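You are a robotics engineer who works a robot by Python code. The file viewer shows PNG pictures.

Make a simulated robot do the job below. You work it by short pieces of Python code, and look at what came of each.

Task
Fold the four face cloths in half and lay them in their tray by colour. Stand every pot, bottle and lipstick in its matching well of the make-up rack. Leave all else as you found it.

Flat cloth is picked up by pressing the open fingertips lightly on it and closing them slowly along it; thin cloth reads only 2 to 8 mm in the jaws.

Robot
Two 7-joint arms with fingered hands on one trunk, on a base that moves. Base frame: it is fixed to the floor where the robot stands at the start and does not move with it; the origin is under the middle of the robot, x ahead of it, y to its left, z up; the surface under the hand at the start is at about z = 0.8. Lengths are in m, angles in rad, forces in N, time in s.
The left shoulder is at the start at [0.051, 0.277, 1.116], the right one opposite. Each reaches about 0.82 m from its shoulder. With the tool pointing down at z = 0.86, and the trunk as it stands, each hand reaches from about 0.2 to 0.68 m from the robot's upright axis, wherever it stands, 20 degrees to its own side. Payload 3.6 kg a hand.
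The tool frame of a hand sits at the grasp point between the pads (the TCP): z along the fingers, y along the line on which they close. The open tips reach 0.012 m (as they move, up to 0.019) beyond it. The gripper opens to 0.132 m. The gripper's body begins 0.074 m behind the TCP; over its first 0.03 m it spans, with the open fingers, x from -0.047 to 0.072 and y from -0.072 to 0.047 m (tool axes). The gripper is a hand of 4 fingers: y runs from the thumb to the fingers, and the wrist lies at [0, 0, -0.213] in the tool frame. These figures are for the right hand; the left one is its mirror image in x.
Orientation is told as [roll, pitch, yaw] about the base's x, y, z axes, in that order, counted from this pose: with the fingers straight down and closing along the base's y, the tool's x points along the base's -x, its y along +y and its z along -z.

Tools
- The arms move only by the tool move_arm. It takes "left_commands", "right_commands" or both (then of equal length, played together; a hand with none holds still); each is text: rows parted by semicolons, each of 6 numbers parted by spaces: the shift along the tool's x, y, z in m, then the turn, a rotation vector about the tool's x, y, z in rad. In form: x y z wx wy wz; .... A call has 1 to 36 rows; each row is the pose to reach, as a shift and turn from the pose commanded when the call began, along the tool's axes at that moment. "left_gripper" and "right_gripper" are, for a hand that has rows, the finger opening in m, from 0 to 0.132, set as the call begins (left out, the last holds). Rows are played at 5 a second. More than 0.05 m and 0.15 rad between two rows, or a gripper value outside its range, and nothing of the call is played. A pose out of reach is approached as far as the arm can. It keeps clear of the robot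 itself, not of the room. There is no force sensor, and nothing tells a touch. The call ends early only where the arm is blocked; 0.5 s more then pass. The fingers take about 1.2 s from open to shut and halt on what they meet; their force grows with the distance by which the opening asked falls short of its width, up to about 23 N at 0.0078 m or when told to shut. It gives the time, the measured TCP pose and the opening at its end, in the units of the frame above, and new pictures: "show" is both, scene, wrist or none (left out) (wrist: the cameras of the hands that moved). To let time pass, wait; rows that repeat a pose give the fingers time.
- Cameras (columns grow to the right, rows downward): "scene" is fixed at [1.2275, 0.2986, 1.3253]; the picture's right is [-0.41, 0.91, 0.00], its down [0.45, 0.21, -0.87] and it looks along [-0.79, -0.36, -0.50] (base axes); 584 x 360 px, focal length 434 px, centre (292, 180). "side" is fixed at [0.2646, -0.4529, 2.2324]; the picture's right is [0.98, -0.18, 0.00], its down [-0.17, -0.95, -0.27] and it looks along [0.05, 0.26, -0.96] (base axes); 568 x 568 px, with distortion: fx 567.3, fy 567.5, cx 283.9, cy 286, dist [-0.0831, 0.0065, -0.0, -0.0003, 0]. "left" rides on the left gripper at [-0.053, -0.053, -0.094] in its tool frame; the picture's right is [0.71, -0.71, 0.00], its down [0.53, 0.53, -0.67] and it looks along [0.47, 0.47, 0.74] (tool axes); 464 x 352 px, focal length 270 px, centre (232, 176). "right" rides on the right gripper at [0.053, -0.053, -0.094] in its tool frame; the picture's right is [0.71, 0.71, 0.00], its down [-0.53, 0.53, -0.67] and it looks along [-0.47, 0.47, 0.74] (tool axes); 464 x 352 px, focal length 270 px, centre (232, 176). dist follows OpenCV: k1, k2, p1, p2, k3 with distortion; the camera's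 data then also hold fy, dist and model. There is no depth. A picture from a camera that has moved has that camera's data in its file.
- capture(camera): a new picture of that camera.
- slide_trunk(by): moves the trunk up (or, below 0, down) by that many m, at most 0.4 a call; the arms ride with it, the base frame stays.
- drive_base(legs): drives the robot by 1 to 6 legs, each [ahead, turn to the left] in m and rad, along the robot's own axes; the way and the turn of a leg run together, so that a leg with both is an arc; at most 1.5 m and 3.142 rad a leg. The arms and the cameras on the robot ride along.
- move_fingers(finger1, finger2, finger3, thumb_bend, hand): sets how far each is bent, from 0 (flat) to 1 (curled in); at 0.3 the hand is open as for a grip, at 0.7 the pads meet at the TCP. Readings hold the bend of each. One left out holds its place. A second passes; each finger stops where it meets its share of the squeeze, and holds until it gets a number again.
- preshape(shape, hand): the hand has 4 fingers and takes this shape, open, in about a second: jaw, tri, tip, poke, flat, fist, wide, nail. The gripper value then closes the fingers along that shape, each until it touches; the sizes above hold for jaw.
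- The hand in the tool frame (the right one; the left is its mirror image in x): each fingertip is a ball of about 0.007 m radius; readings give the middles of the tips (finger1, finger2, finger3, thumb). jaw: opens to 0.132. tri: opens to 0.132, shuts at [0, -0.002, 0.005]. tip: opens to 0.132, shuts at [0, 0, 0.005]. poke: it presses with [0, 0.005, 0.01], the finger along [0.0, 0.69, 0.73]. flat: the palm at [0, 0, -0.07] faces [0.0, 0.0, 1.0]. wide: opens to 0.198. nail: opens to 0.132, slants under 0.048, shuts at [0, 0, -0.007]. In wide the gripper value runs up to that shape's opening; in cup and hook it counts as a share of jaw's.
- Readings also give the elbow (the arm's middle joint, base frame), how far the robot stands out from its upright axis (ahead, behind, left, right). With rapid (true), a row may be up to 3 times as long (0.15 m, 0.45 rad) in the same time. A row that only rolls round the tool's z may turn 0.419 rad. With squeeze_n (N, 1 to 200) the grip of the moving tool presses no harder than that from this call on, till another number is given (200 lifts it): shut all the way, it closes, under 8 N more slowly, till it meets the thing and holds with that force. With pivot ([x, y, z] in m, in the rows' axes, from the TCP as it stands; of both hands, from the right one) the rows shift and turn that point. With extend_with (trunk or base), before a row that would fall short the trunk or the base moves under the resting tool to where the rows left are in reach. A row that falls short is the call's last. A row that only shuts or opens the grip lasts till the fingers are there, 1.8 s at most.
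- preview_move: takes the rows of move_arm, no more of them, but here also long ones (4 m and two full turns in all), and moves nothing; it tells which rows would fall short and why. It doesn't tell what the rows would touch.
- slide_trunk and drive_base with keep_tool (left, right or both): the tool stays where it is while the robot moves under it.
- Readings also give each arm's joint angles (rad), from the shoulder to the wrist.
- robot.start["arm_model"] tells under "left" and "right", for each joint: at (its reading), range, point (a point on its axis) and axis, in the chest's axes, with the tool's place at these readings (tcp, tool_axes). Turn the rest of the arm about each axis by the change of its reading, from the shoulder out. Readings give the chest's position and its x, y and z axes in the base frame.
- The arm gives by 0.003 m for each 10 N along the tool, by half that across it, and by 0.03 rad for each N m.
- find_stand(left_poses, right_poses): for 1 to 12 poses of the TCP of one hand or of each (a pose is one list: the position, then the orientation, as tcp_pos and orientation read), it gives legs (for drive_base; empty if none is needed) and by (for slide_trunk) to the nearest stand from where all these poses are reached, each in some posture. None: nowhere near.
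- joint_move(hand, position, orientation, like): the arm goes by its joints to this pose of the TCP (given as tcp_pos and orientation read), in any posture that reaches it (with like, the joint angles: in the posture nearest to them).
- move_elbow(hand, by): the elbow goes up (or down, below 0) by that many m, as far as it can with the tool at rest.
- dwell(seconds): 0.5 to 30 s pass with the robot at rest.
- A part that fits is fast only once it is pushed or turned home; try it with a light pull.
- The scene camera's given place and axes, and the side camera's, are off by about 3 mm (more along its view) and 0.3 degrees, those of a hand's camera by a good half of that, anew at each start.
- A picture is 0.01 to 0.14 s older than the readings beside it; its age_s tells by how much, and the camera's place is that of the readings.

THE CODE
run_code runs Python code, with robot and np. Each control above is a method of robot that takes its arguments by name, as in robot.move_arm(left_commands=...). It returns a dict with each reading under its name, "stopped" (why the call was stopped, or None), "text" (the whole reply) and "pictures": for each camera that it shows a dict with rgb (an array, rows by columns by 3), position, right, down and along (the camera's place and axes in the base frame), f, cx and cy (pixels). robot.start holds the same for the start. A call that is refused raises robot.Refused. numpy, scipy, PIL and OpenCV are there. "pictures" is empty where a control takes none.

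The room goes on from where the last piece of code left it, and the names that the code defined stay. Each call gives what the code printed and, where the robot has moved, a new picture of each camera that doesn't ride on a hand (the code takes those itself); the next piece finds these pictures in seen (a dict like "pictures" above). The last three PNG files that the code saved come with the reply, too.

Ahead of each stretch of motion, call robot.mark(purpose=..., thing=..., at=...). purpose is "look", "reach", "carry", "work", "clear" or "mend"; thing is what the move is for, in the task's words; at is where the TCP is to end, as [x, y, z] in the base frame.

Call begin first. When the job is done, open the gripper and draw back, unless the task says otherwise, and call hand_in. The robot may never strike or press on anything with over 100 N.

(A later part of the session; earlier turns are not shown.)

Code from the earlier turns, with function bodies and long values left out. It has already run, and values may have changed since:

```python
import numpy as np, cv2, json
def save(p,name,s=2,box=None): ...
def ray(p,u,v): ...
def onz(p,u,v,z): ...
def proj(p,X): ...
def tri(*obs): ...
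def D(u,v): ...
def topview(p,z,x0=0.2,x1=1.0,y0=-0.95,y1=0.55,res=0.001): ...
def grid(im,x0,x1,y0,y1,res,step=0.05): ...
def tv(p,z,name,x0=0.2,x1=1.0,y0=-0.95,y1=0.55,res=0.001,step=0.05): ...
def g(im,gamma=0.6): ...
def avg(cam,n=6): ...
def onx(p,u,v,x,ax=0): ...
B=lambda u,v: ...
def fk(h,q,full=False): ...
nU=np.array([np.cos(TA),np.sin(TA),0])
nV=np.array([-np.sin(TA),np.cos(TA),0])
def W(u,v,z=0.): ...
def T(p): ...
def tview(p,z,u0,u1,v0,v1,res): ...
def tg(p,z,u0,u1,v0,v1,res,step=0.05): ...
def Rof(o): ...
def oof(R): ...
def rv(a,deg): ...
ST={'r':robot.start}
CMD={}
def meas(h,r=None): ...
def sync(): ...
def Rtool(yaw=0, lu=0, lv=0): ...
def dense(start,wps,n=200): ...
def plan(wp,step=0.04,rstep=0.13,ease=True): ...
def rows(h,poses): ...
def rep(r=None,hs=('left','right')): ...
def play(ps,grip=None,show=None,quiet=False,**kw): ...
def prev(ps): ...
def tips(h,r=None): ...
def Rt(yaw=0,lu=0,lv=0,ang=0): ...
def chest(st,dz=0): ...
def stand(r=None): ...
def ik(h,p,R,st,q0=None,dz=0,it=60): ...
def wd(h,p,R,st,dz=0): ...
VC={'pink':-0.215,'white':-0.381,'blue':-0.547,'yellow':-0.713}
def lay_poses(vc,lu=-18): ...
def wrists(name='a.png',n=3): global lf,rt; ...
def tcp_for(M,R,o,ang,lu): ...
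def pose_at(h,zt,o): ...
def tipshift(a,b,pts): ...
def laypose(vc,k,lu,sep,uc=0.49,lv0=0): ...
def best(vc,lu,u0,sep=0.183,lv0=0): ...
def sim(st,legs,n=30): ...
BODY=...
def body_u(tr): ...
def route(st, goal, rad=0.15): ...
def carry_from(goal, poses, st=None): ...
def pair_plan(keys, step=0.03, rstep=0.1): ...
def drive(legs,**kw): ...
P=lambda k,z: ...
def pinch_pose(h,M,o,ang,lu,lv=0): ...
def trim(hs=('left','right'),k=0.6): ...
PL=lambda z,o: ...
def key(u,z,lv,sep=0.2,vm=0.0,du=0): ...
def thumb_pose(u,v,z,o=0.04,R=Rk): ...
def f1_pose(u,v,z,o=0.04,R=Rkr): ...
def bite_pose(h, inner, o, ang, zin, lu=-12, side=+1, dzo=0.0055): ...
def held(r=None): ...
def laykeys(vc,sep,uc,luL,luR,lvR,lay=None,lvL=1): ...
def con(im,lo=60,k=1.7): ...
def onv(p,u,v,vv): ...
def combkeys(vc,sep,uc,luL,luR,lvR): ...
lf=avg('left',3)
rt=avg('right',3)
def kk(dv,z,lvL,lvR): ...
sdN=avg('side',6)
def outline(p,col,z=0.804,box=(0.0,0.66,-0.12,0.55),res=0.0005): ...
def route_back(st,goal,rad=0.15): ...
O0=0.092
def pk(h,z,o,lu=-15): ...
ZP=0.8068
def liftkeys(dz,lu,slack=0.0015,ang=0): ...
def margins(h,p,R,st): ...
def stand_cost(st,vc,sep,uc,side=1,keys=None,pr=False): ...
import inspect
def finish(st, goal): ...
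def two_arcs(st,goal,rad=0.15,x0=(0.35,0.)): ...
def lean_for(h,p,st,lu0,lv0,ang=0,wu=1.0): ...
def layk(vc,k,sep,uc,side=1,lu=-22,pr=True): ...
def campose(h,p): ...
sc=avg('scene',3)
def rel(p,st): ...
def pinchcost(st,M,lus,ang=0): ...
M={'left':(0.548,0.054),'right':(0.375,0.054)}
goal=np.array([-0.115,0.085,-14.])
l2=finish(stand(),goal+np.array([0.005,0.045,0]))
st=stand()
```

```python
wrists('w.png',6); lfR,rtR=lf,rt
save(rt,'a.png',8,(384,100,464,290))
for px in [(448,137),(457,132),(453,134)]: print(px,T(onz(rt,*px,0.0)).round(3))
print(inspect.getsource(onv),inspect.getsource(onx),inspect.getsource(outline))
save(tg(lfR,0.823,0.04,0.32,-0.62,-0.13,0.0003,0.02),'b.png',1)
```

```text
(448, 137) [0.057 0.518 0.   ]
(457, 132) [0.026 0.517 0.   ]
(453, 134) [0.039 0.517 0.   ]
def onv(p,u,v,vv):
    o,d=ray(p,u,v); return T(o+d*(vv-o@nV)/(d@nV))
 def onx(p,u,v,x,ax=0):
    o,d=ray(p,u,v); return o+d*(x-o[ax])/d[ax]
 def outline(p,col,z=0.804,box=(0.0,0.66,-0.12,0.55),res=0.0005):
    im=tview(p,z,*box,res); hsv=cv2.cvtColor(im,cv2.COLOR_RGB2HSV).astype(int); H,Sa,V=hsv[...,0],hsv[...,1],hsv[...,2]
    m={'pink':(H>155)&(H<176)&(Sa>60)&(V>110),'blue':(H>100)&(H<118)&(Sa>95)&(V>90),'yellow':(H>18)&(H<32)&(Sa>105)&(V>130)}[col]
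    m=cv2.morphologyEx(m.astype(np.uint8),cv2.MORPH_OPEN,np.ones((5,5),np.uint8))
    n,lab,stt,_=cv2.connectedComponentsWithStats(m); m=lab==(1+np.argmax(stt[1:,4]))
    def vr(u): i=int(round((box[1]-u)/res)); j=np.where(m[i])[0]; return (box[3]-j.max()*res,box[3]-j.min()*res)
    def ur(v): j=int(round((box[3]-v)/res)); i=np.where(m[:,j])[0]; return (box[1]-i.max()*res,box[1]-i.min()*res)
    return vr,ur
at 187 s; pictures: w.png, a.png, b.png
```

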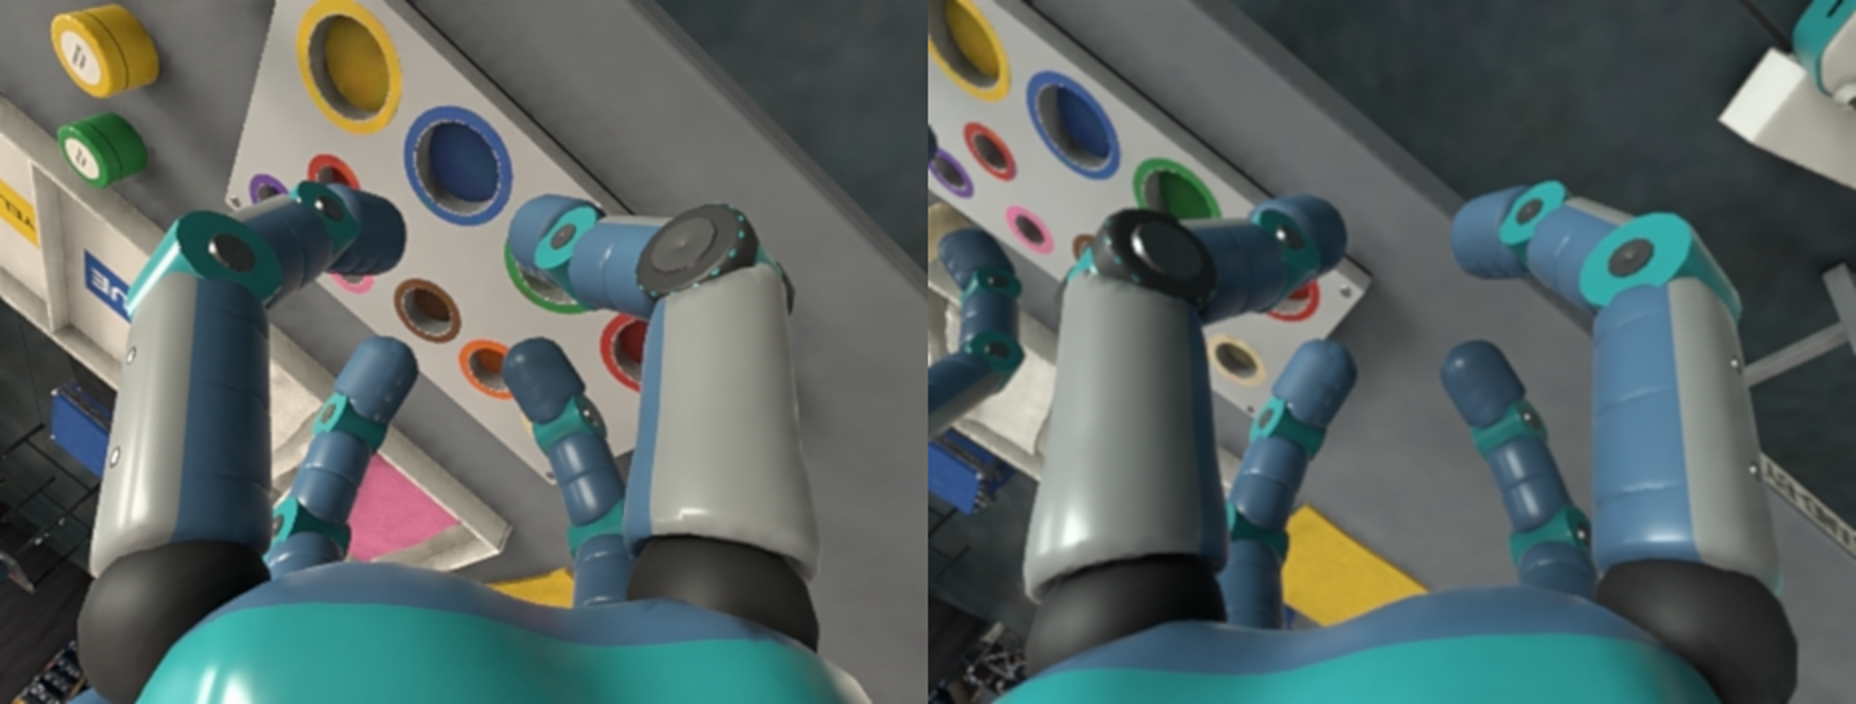

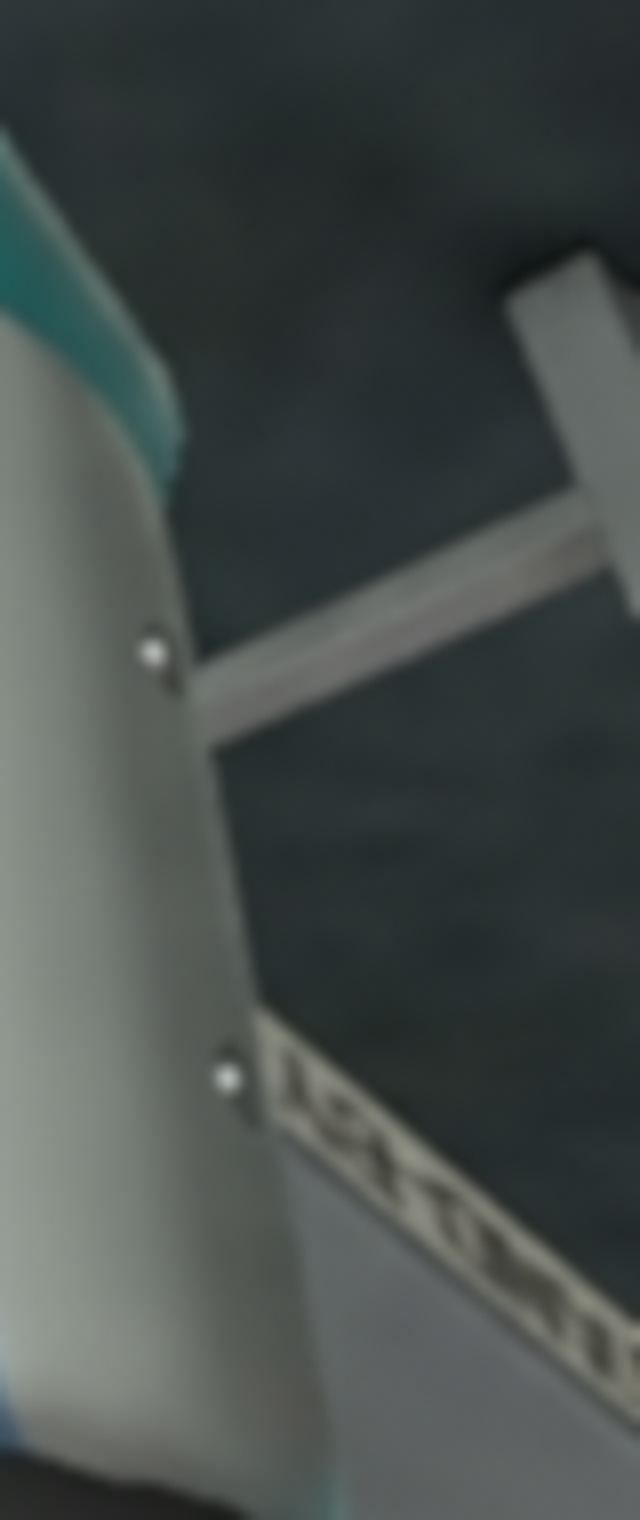

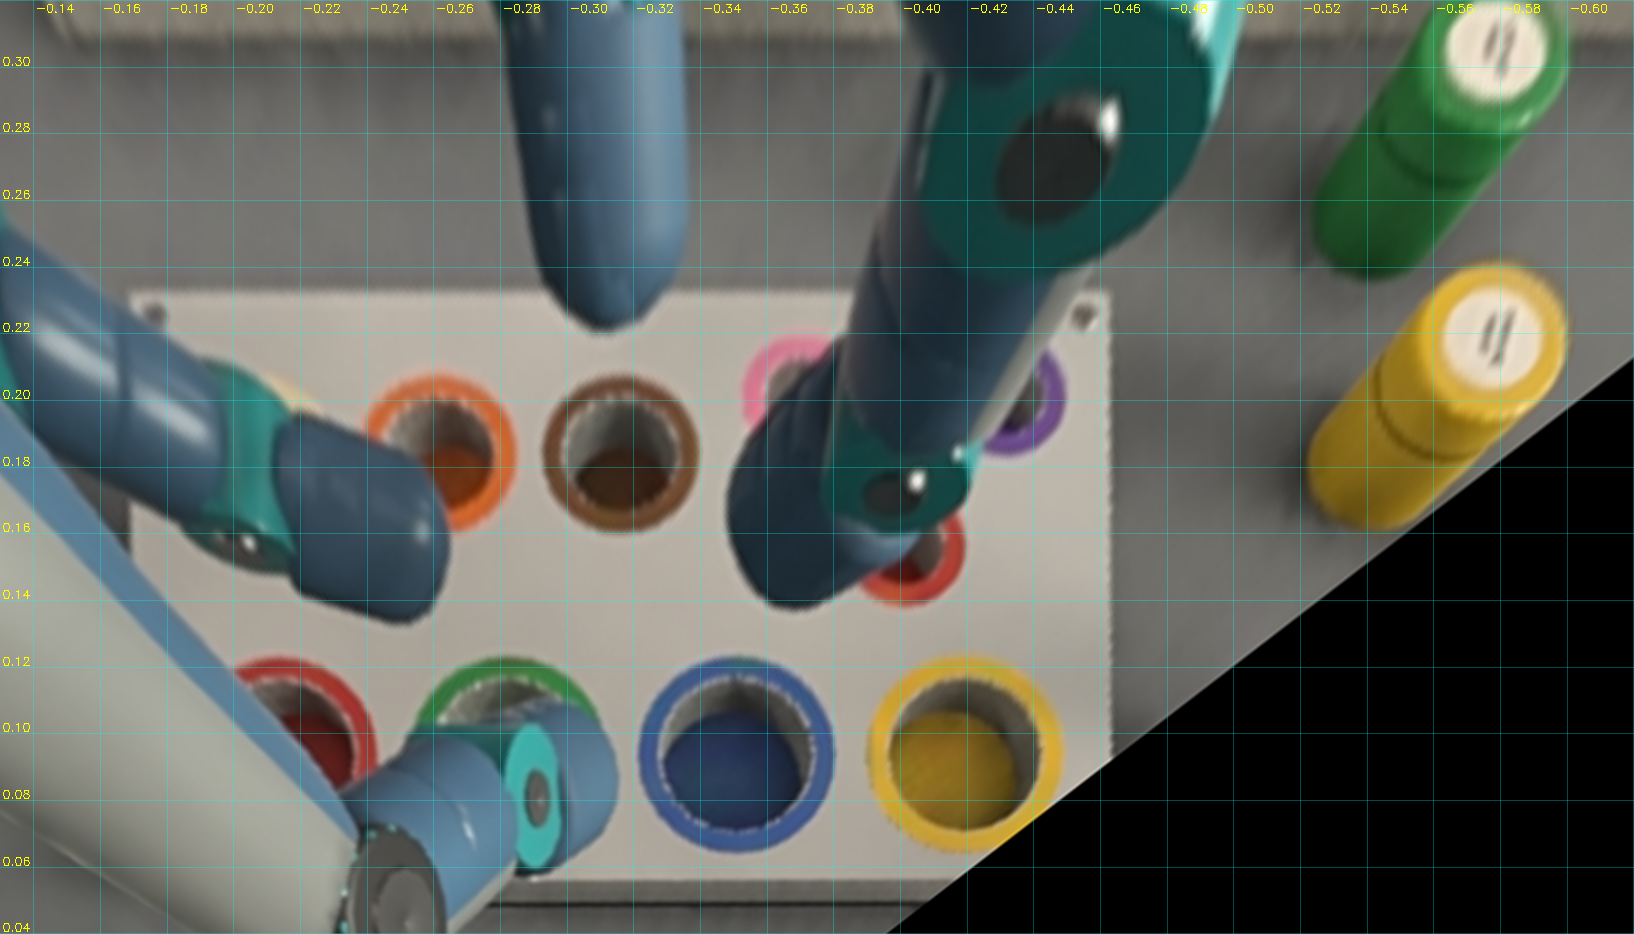

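```python
drive([[0.265,float(np.radians(goal[2]-st[2]))]])
st=stand(); print({h:T(CMD[h][0]).round(3) for h in CMD})
print(pinchcost(st,M,{'left':-26,'right':-20}).round(3))
wrists('w.png',4)
```

```text
stand [ -0.1157   0.0825 -14.2389] stopped None t 190.6 chest [0.1831, 0.0626, 1.0933]
{'left': array([0.569, 0.044, 0.968]), 'right': array([0.399, 0.035, 0.966])}
[0.019 0.087 0.045 0.007]
at 191 s; pictures: scene, side, w.png
```

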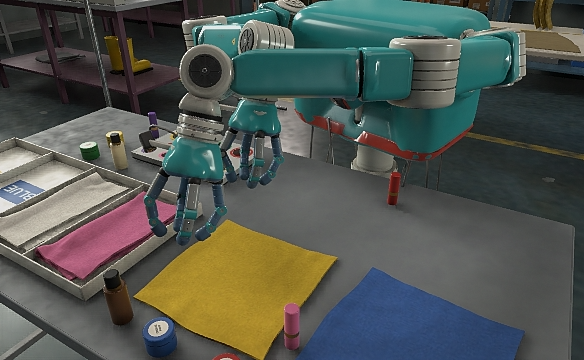

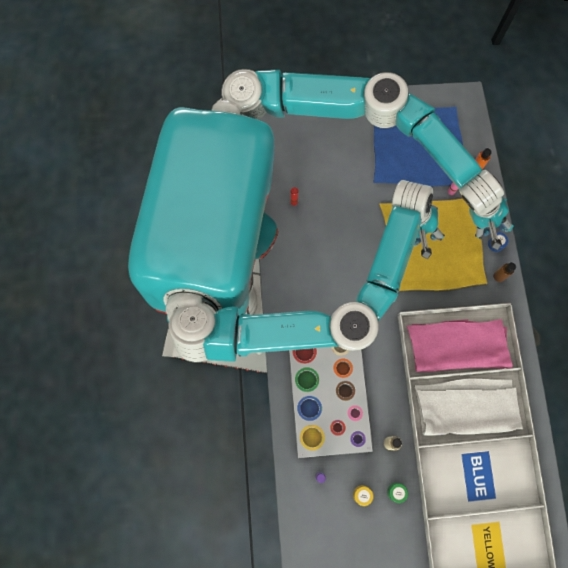

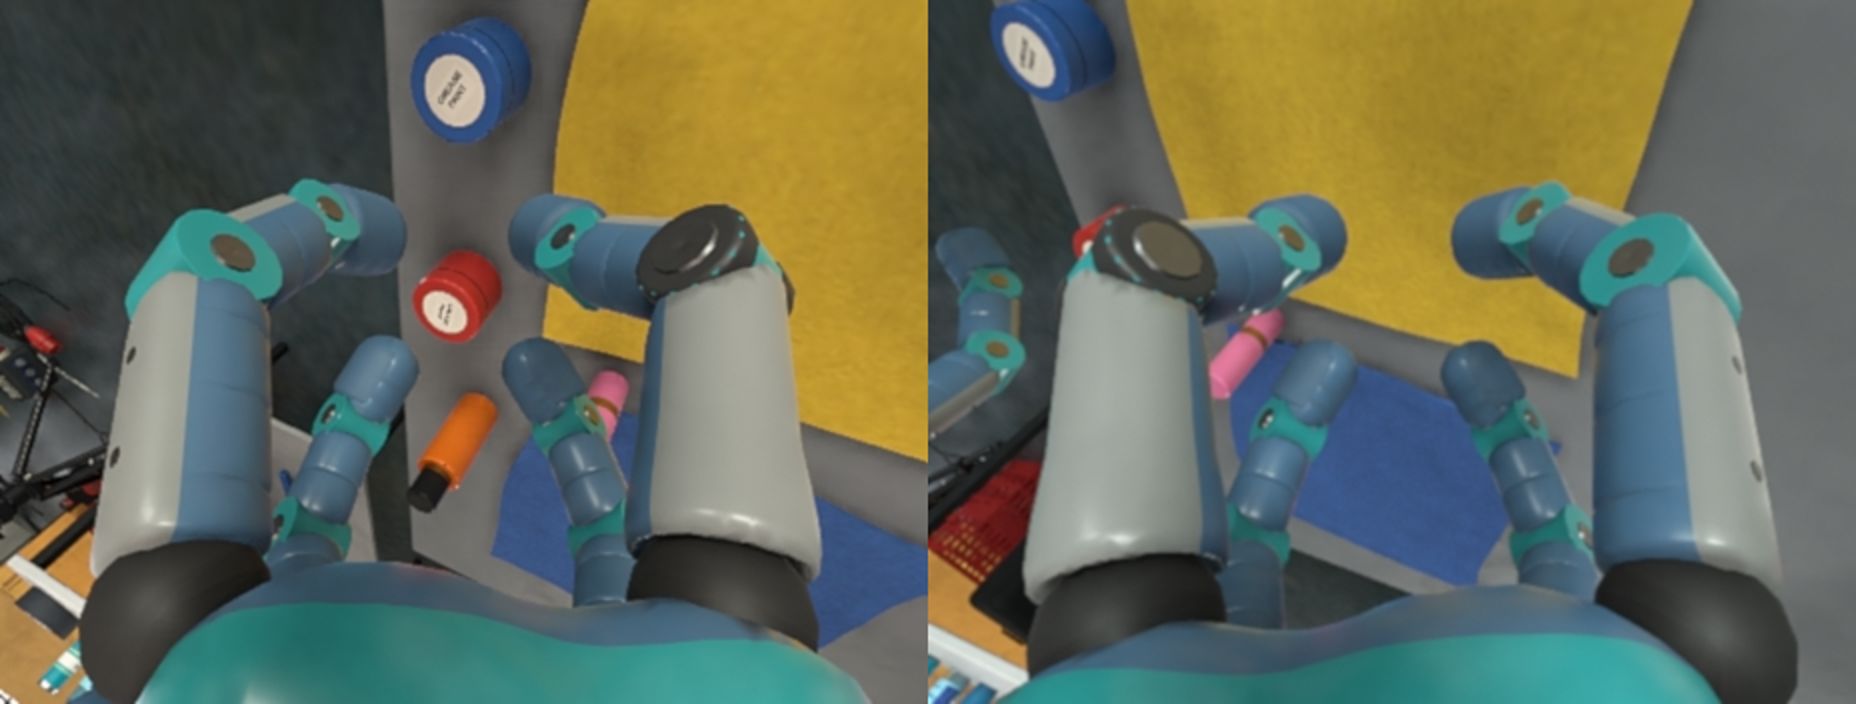

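```python
lfY,rtY=lf,rt
save(np.concatenate([np.array(tg(lf,0.804,0.32,0.70,-0.02,0.24,0.0004,0.02)),np.array(tg(rt,0.804,0.32,0.70,-0.02,0.24,0.0004,0.02)),np.array(tg(lf,0.838,0.32,0.70,-0.02,0.24,0.0004,0.02))],1),'a.png',1)
vr,ur=outline(sdN,'yellow')
for u in (0.36,0.375,0.42,0.47,0.52,0.548,0.58): a,b=vr(u); print(u,round(a,4),round(b,4),round((a+b)/2,4))
for v in (-0.05,0,0.054,0.1,0.16): print(v,np.round(ur(v),4))
LEGS=[(0.02,0.057,0.503,0.545),(0.02,0.057,-0.835,-0.793),(0.057,0.68,0.508,0.54),(0.057,0.68,-0.83,-0.798),(0.643,0.68,0.503,0.545),(0.643,0.68,-0.835,-0.793)]
LP=np.concatenate([np.array([(u,v) for u in np.linspace(a,b,max(2,int((b-a)/0.02))) for v in (c,d)]) for a,b,c,d in LEGS])
def legclear(s):
    d=LP-np.array(s[:2]); h=np.radians(s[2]); x=d@[np.cos(h),np.sin(h)]; y=d@[-np.sin(h),np.cos(h)]
    ex,ey=np.abs(x)-0.258,np.abs(y)-0.235
    return float(np.where((ex>0)|(ey>0),np.hypot(np.maximum(ex,0),np.maximum(ey,0)),np.maximum(ex,ey)).min())
for side in (1,-1):
    res=[]
    for hd in (-10,-18,-26,-34,-42):
        for v0 in np.arange(-0.58,-0.43,0.02):
            s=np.array([-0.12 if hd>-30 else -0.135,v0,hd]); lc=legclear(s)
            if lc>0.02: res.append((round(stand_cost(s,VC['yellow'],0.18,0.49,side,keys=[(0.10,0.927,-8),(0.045,0.893,-5),(-0.04,0.83,-8)])),s.round(3).tolist(),round(lc,3)))
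    res.sort(); print(side,res[:6])
```

```text
0.36 -0.067 0.081 0.007
0.375 -0.0665 0.086 0.0098
0.42 -0.067 0.109 0.021
0.47 -0.073 0.1105 0.0188
0.52 -0.0715 0.0105 -0.0305
Traceback (most recent call last):
  File "code77", line 4, in <module>
    for u in (0.36,0.375,0.42,0.47,0.52,0.548,0.58): a,b=vr(u); print(u,round(a,4),round(b,4),round((a+b)/2,4))
                                                         ~~^^^
  File "code51", line 8, in vr
    def vr(u): i=int(round((box[1]-u)/res)); j=np.where(m[i])[0]; return (box[3]-j.max()*res,box[3]-j.min()*res)
                                                                                 ~~~~~^^
ValueError: zero-size array to reduction operation maximum which has no identity
at 191 s; pictures: a.png
```

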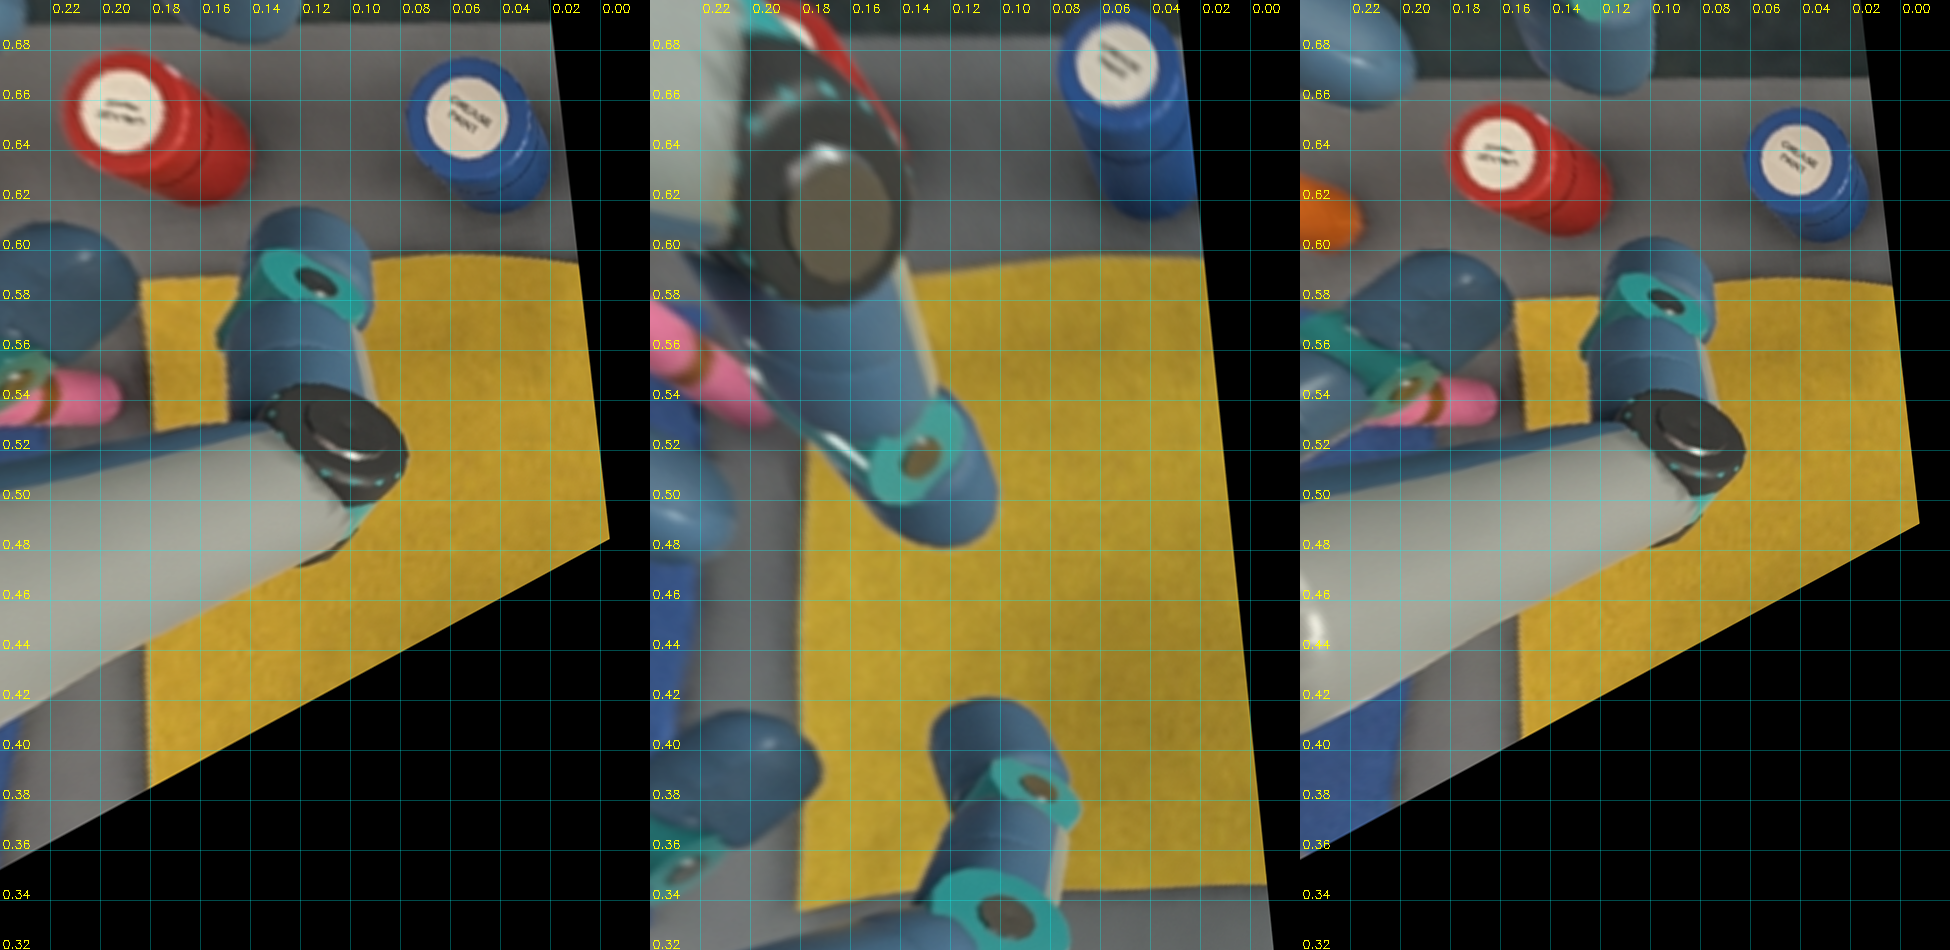

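```python
for nm in ('sd0','sd1'):
  try:
    vr,ur=outline(globals()[nm],'yellow')
    for u in (0.36,0.375,0.42,0.47,0.52,0.548,0.58): a,b=vr(u); print(nm,u,round(a,4),round(b,4),round((a+b)/2,4))
    for v in (-0.05,0,0.054,0.1,0.16): print(v,np.round(ur(v),4))
  except Exception as e: print(nm,e)
LEGS=[(0.02,0.057,0.503,0.545),(0.02,0.057,-0.835,-0.793),(0.057,0.68,0.508,0.54),(0.057,0.68,-0.83,-0.798),(0.643,0.68,0.503,0.545),(0.643,0.68,-0.835,-0.793)]
LP=np.concatenate([np.array([(u,v) for u in np.linspace(a,b,max(2,int((b-a)/0.02))) for v in (c,d)]) for a,b,c,d in LEGS])
def legclear(s):
    d=LP-np.array(s[:2]); h=np.radians(s[2]); x=d@[np.cos(h),np.sin(h)]; y=d@[-np.sin(h),np.cos(h)]
    ex,ey=np.abs(x)-0.258,np.abs(y)-0.235
    return float(np.where((ex>0)|(ey>0),np.hypot(np.maximum(ex,0),np.maximum(ey,0)),np.maximum(ex,ey)).min())
for side in (1,-1):
    res=[]
    for hd in (-10,-18,-26,-34,-42):
        for v0 in np.arange(-0.58,-0.43,0.02):
            s=np.array([-0.12 if hd>-30 else -0.135,v0,hd]); lc=legclear(s)
            if lc>0.0: res.append((round(stand_cost(s,VC['yellow'],0.18,0.49,side,keys=[(0.10,0.927,-8),(0.045,0.893,-5),(-0.04,0.83,-8)])),s.round(3).tolist(),round(lc,3)))
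    res.sort(); print(side,res[:8])
```

```text
sd0 0.36 -0.0675 0.182 0.0573
sd0 0.375 -0.067 0.181 0.057
sd0 0.42 -0.069 0.1815 0.0563
sd0 0.47 -0.0735 0.181 0.0538
sd0 0.52 -0.072 0.1785 0.0533
sd0 0.548 -0.0685 0.1785 0.055
sd0 0.58 -0.067 0.1825 0.0578
-0.05 [0.3445 0.596 ]
0 [0.3485 0.5975]
0.054 [0.347 0.603]
0.1 [0.3485 0.599 ]
0.16 [0.344 0.594]
sd1 0.36 -0.0675 0.182 0.0573
sd1 0.375 -0.067 0.181 0.057
sd1 0.42 -0.069 0.1815 0.0563
sd1 0.47 -0.0735 0.181 0.0538
sd1 0.52 -0.072 0.1785 0.0533
sd1 0.548 -0.069 0.1785 0.0548
sd1 0.58 -0.067 0.1825 0.0578
-0.05 [0.3445 0.596 ]
0 [0.349  0.5975]
0.054 [0.3475 0.6025]
0.1 [0.3485 0.599 ]
0.16 [0.344 0.594]
1 [(571, [-0.135, -0.5, -34.0], 0.034), (584, [-0.135, -0.52, -34.0], 0.023), (667, [-0.135, -0.48, -34.0], 0.046), (702, [-0.135, -0.54, -34.0], 0.012), (891, [-0.135, -0.46, -34.0], 0.057), (947, [-0.135, -0.56, -34.0], 0.001), (1278, [-0.12, -0.48, -26.0], 0.005), (1287, [-0.135, -0.44, -34.0], 0.068)]
-1 [(528, [-0.135, -0.52, -34.0], 0.023), (547, [-0.135, -0.54, -34.0], 0.012), (625, [-0.135, -0.5, -34.0], 0.034), (686, [-0.135, -0.56, -34.0], 0.001), (852, [-0.135, -0.48, -34.0], 0.046), (1238, [-0.135, -0.46, -42.0], 0.08), (1252, [-0.135, -0.46, -34.0], 0.057), (1286, [-0.135, -0.44, -42.0], 0.093)]
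at 191 s; pictures: none, as the robot has not moved
```

```python
PK={'left':(0.541,0.0595),'right':(0.373,0.0595)}; PA=0.0; LU={'left':-25,'right':-19}
ps=plan({h:[pk(h,0.85,O0,LU[h]),pk(h,0.807,O0,LU[h]),pk(h,0.807,0.02,LU[h]),pk(h,0.96,0.02,LU[h])] for h in PK}); t=prev(ps)['text']; assert t.startswith('every')
robot.mark(purpose='reach',thing='yellow face cloth',at=pk('left',0.807,O0,LU['left'])[0].tolist())
wp={h:[pk(h,0.89,O0,LU[h]),pk(h,0.828,O0,LU[h])] for h in PK}
r=play(plan(wp,0.03),grip={h:O0 for h in PK},squeeze_n=10)
for h in PK: print(tips(h).round(4).tolist())
wrists('w.png',3); save(avg('scene',3),'a.png',6,(100,200,300,360))
```

```text
every row is in reach
left fingertips at the last pose, as now bent (base frame): [[0.85, -0.043, 0.972], [0.853, -0.008, 0.972], [0.821, -0.004, 0.957], [0.818, -0.04, 0.957]]
right fingertips at the last pose, as now bent (base frame): [[0.65, -0.023, 0.958], [0.654, 0.012, 0.958], [0.687, 0.009, 0.969], [0.683, -0.026, 0.969]]
left uvz [0.5727 0.0585 0.8471] err mm [-0.1394 -1.0203 -1.2699] rot 0.004 open 0.0904 q [ 1.53  0.46 -1.45  0.94 -1.89  1.18 -1.22] elb [0.31 0.28 1.09]
right uvz [0.4082 0.0613 0.8433] err mm [ 1.4168  1.7564 -1.6288] rot 0.004 open 0.0912 q [ 1.52  0.06 -1.24  1.1   1.09 -1.39 -1.26] elb [ 0.18 -0.18  1.06]
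t 192.3 stopped None
[[0.6081, 0.022, 0.8577], [0.6084, 0.0954, 0.857], [0.5411, 0.0956, 0.828], [0.5411, 0.0218, 0.8278]]
[[0.3742, 0.0237, 0.8262], [0.3747, 0.0982, 0.827], [0.4448, 0.0984, 0.8505], [0.4449, 0.0245, 0.8493]]
at 192 s; pictures: scene, side, w.png, a.png
```

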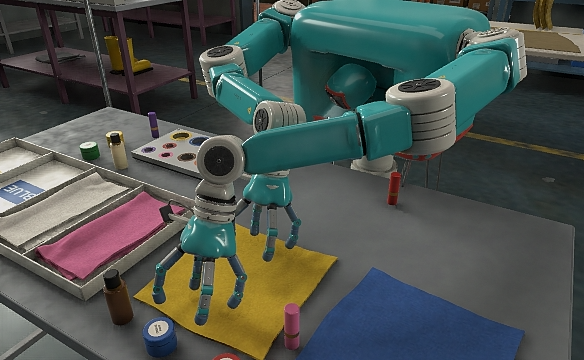

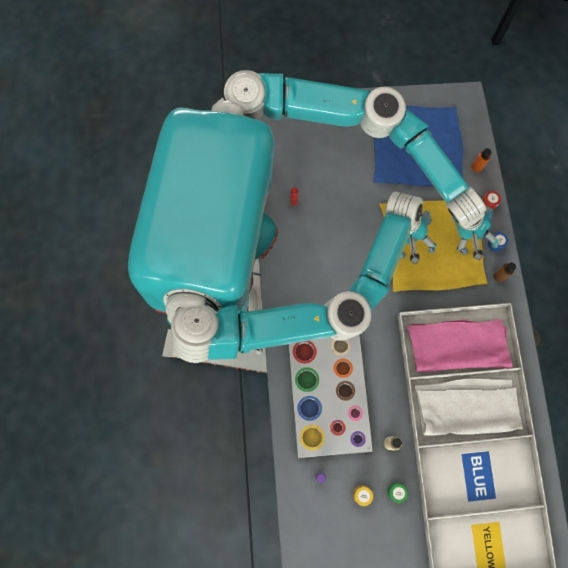

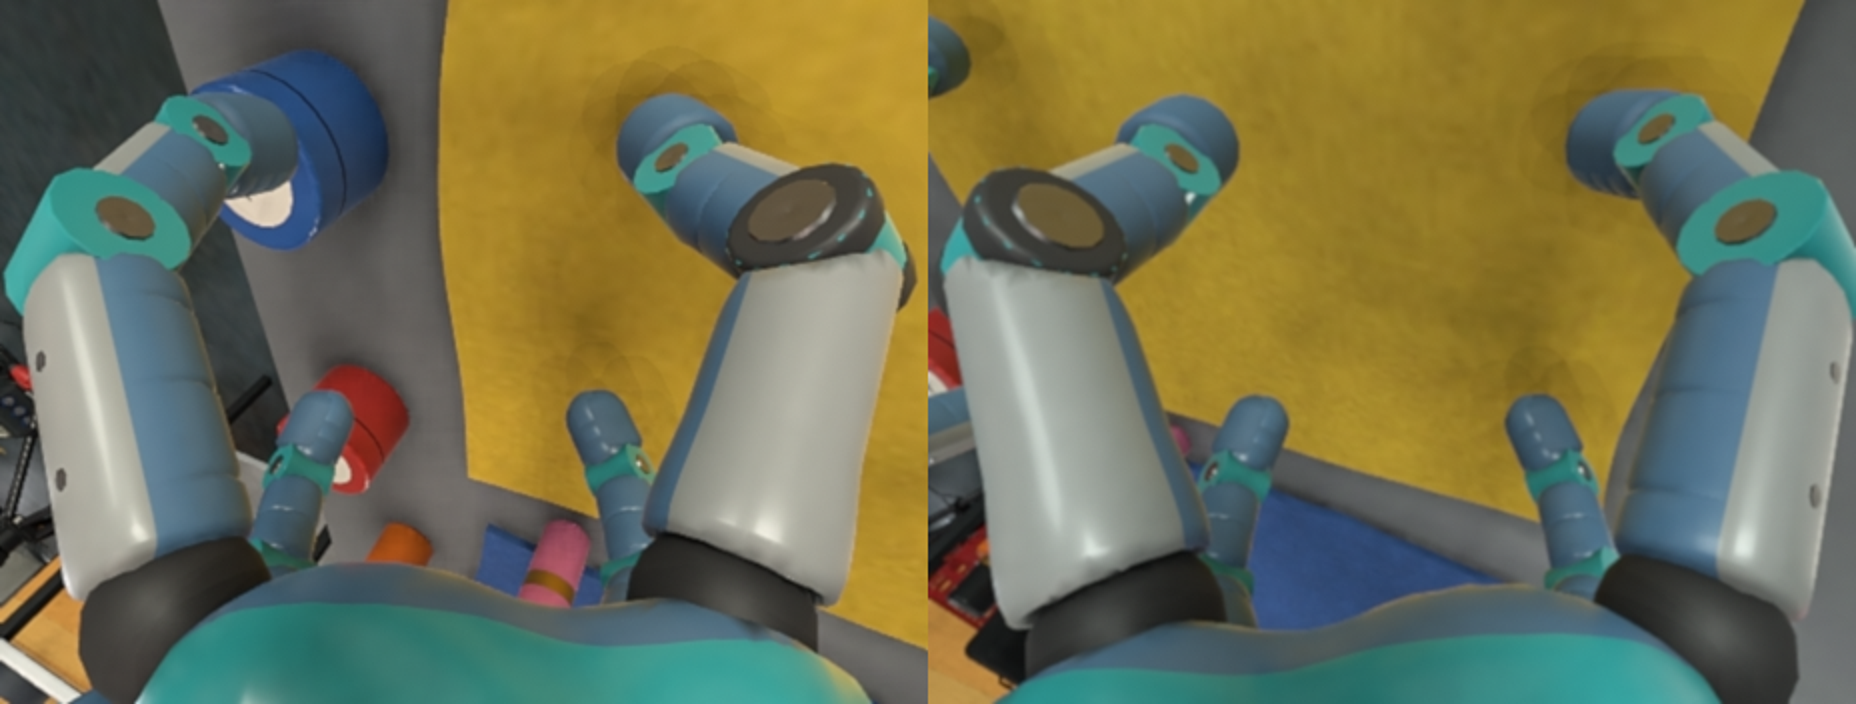

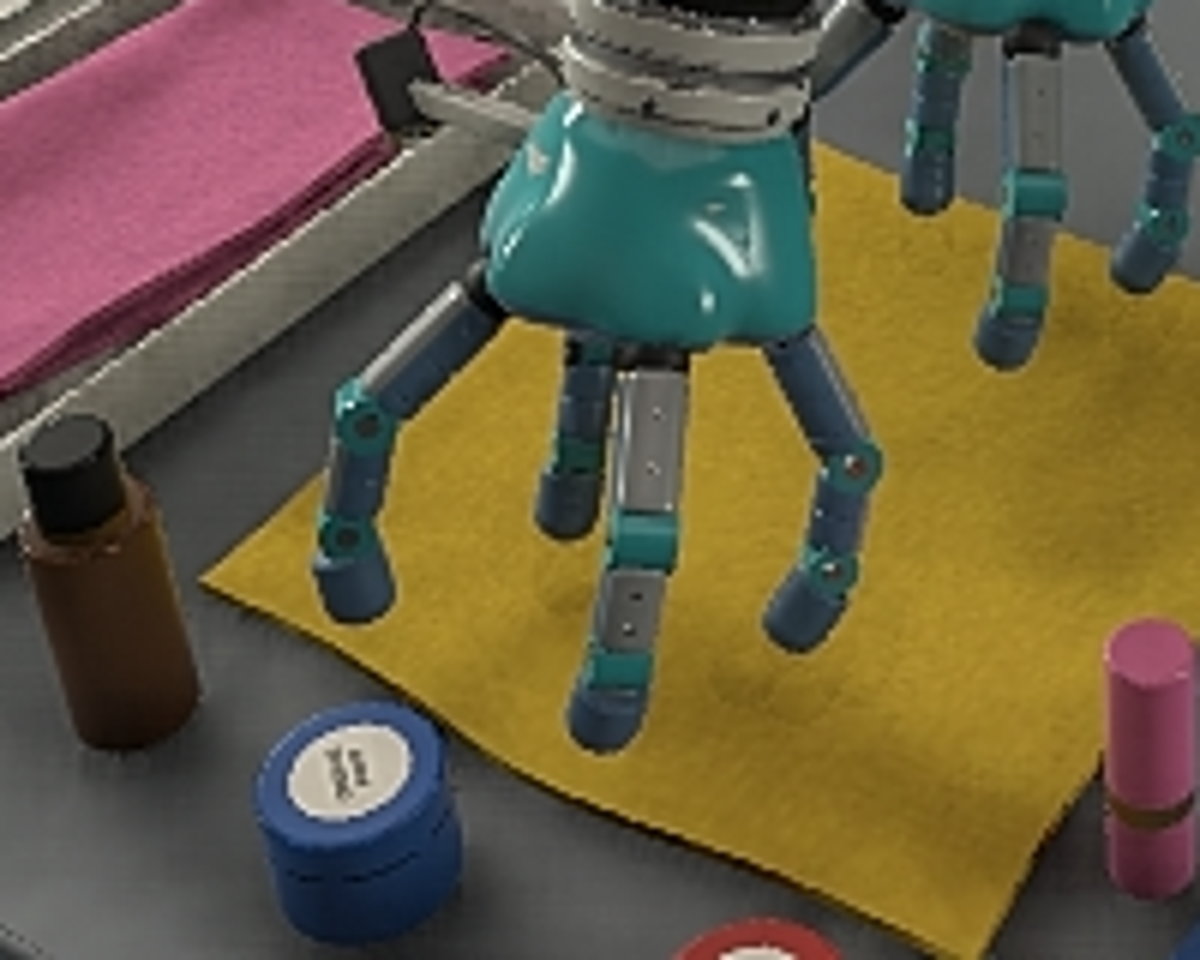

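```python
trim(k=0.5)
robot.mark(purpose='work',thing='yellow face cloth',at=pk('left',0.807,0.02,LU['left'])[0].tolist())
r=play(plan({h:[pk(h,ZP,O0,LU[h])] for h in PK},step=0.011))
for h in PK: print(tips(h)[:,2].round(4).tolist())
for o in (0.074,0.056,0.04):
    r=play({h:[pk(h,ZP,o,LU[h])] for h in PK},grip={h:o for h in PK},quiet=True)
    for h in PK: print(h,r[h+'_opening'],tips(h).round(4).tolist())
wrists('w.png',1); save(avg('scene',2),'a.png',6,(100,200,300,360))
```

```text
left uvz [0.5736 0.0606 0.8294] err mm [0.7566 1.0791 2.2301] rot 0.006 open 0.0911 q [ 1.5   0.44 -1.46  0.91 -1.9   1.15 -1.23] elb [0.31 0.28 1.08]
right uvz [0.4073 0.0593 0.8269] err mm [ 0.511  -0.2434  3.1712] rot 0.004 open 0.0911 q [ 1.48  0.05 -1.26  1.09  1.07 -1.37 -1.26] elb [ 0.17 -0.18  1.05]
t 193.1 stopped None
[0.84, 0.8394, 0.8104, 0.8101]
[0.8098, 0.8106, 0.8341, 0.8329]
left 0.0805 [[0.6021, 0.0275, 0.8374], [0.6026, 0.0925, 0.8362], [0.5427, 0.0921, 0.8094], [0.5425, 0.0267, 0.8093]]
right 0.0817 [[0.3706, 0.0247, 0.8097], [0.3708, 0.0903, 0.8095], [0.4318, 0.0901, 0.8296], [0.4338, 0.0246, 0.8297]]
left 0.0484 [[0.5754, 0.0458, 0.8289], [0.5765, 0.0748, 0.8278], [0.5494, 0.0738, 0.8153], [0.547, 0.0408, 0.8122]]
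right 0.0598 [[0.3716, 0.0325, 0.8093], [0.3704, 0.0862, 0.81], [0.4192, 0.0843, 0.8261], [0.4201, 0.0348, 0.8262]]
left 0.0323 [[0.5676, 0.0497, 0.8228], [0.5697, 0.0702, 0.8243], [0.5481, 0.071, 0.8139], [0.5459, 0.0446, 0.8121]]
right 0.0418 [[0.3703, 0.0385, 0.8102], [0.3704, 0.0806, 0.8098], [0.4082, 0.0792, 0.8225], [0.4081, 0.0409, 0.8227]]
at 196 s; pictures: scene, side, w.png, a.png
```

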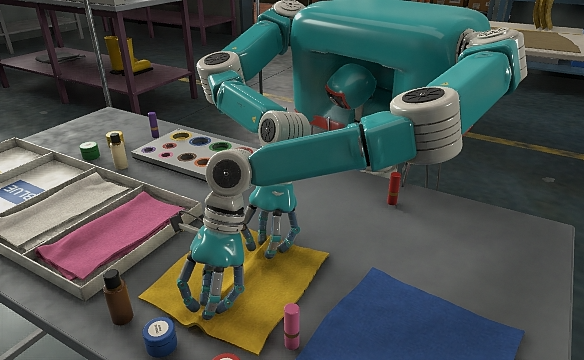

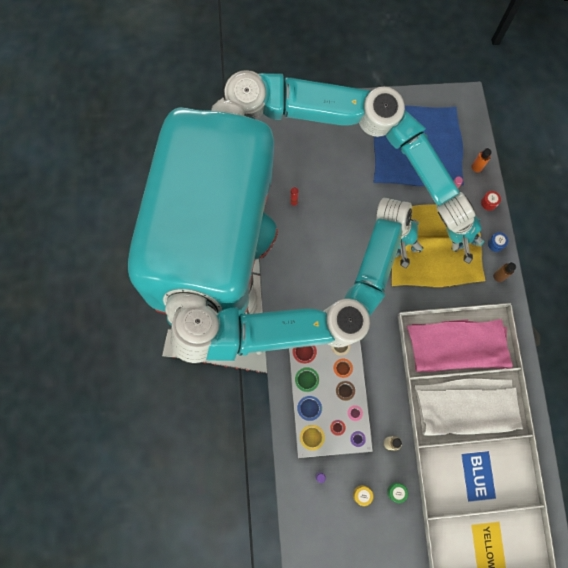

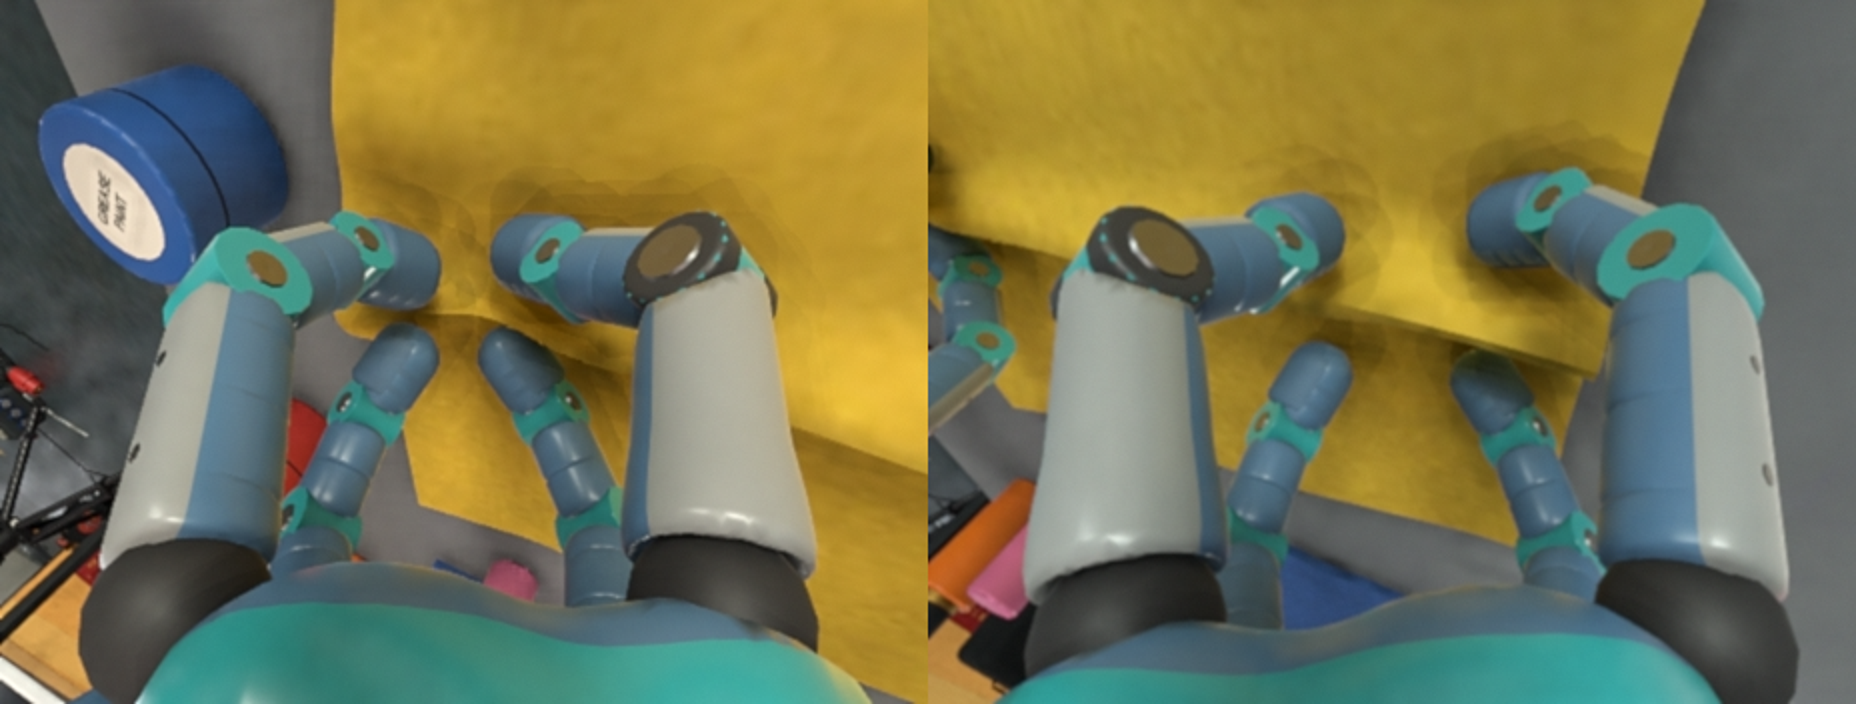

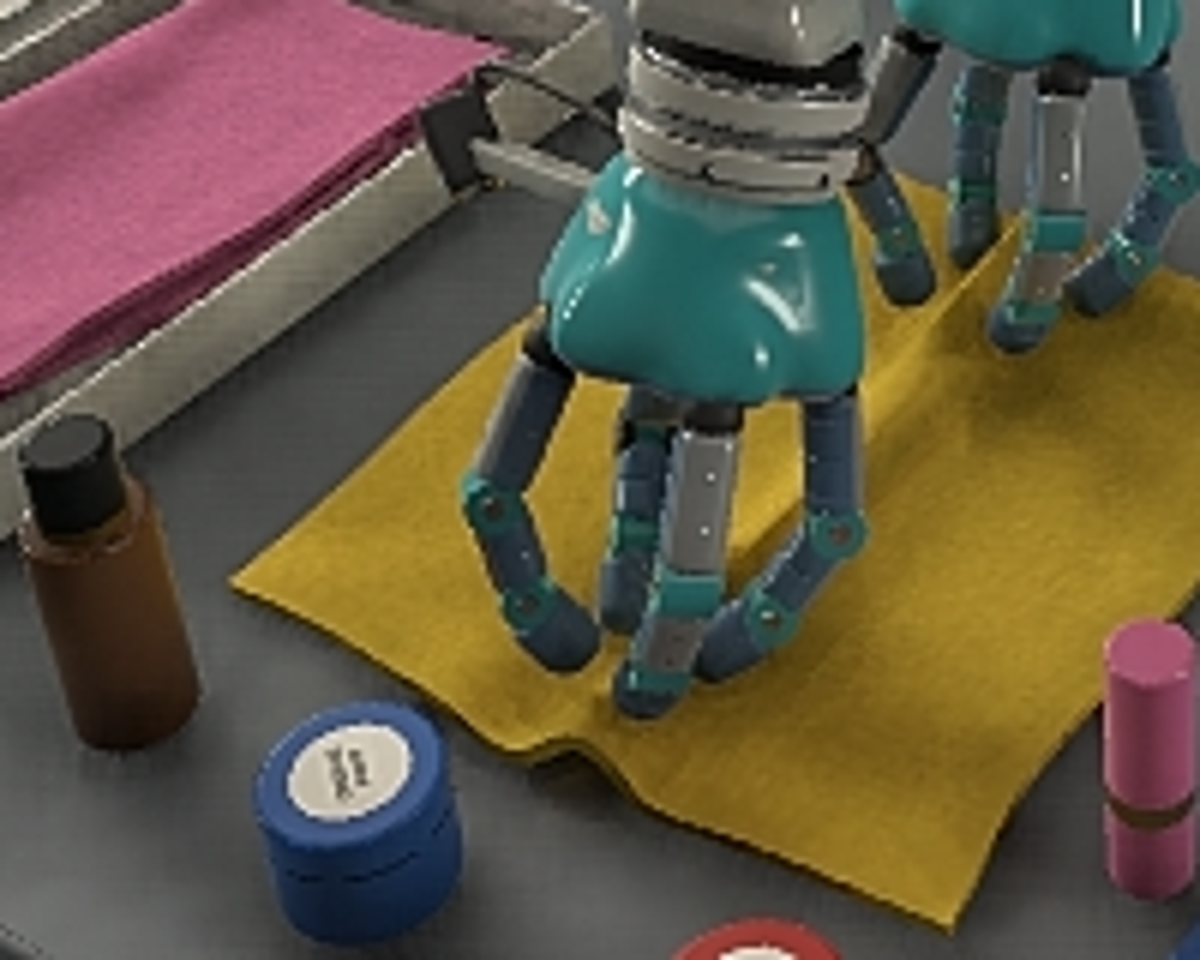

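```python
def onu(p,x,y,uu):
    o,d=ray(p,x,y); o=T(o); d=np.array([d@nU,d@nV,d[2]]); return o+d*(uu-o[0])/d[0]
sc=avg('scene',4)
for px in [(565,738),(510,752),(645,805),(232,582),(950,930)]:
    x,y=100+px[0]/6-0.5,200+px[1]/6-0.5; print(px,onu(sc,x,y,0.598).round(4),T(onz(sc,x,y,0.804)).round(4))
for px in [(200,580),(985,962)]:
    x,y=100+px[0]/6-0.5,200+px[1]/6-0.5; print('before',px,T(onz(sc,x,y,0.804)).round(4))
r=ST['r']
for h in PK: print(h,r[h+'_bend'],r[h+'_fingertips'],T(meas(h)[0]),T(CMD[h][0]))
save(sc,'a.png',12,(160,270,260,345))
sd=avg('side',3); save(tg(sd,0.804,0.32,0.68,-0.10,0.22,0.0004,0.02),'b.png',1)
```

```text
(565, 738) [0.598  0.0715 0.8303] [0.5814 0.0531 0.804 ]
(510, 752) [0.598  0.0512 0.814 ] [0.5919 0.044  0.804 ]
(645, 805) [0.598  0.0953 0.8207] [0.5877 0.0846 0.804 ]
(232, 582) [ 0.598  -0.0438  0.8242] [ 0.5854 -0.0625  0.804 ]
(950, 930) [0.598  0.1842 0.8323] [0.58   0.1707 0.804 ]
before (200, 580) [ 0.5893 -0.0706  0.804 ]
before (985, 962) [0.5833 0.1827 0.804 ]
left [0.67, 0.66, 0.66, 0.6] [[-0.0134, 0.0001, 0.0023], [-0.0008, 0.0164, 0.0018], [0.0168, 0.0, 0.002], [0.0001, -0.0206, 0.0028]] [0.558  0.0591 0.8208] [0.5562 0.0595 0.8194]
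right [0.56, 0.56, 0.57, 0.58] [[0.0296, -0.0004, 0.0048], [-0.0002, 0.0294, 0.0053], [-0.0274, 0.0002, 0.0056], [-0.0003, -0.0269, 0.0053]] [0.3882 0.0597 0.8215] [0.3894 0.0595 0.8177]
at 196 s; pictures: a.png, b.png
```

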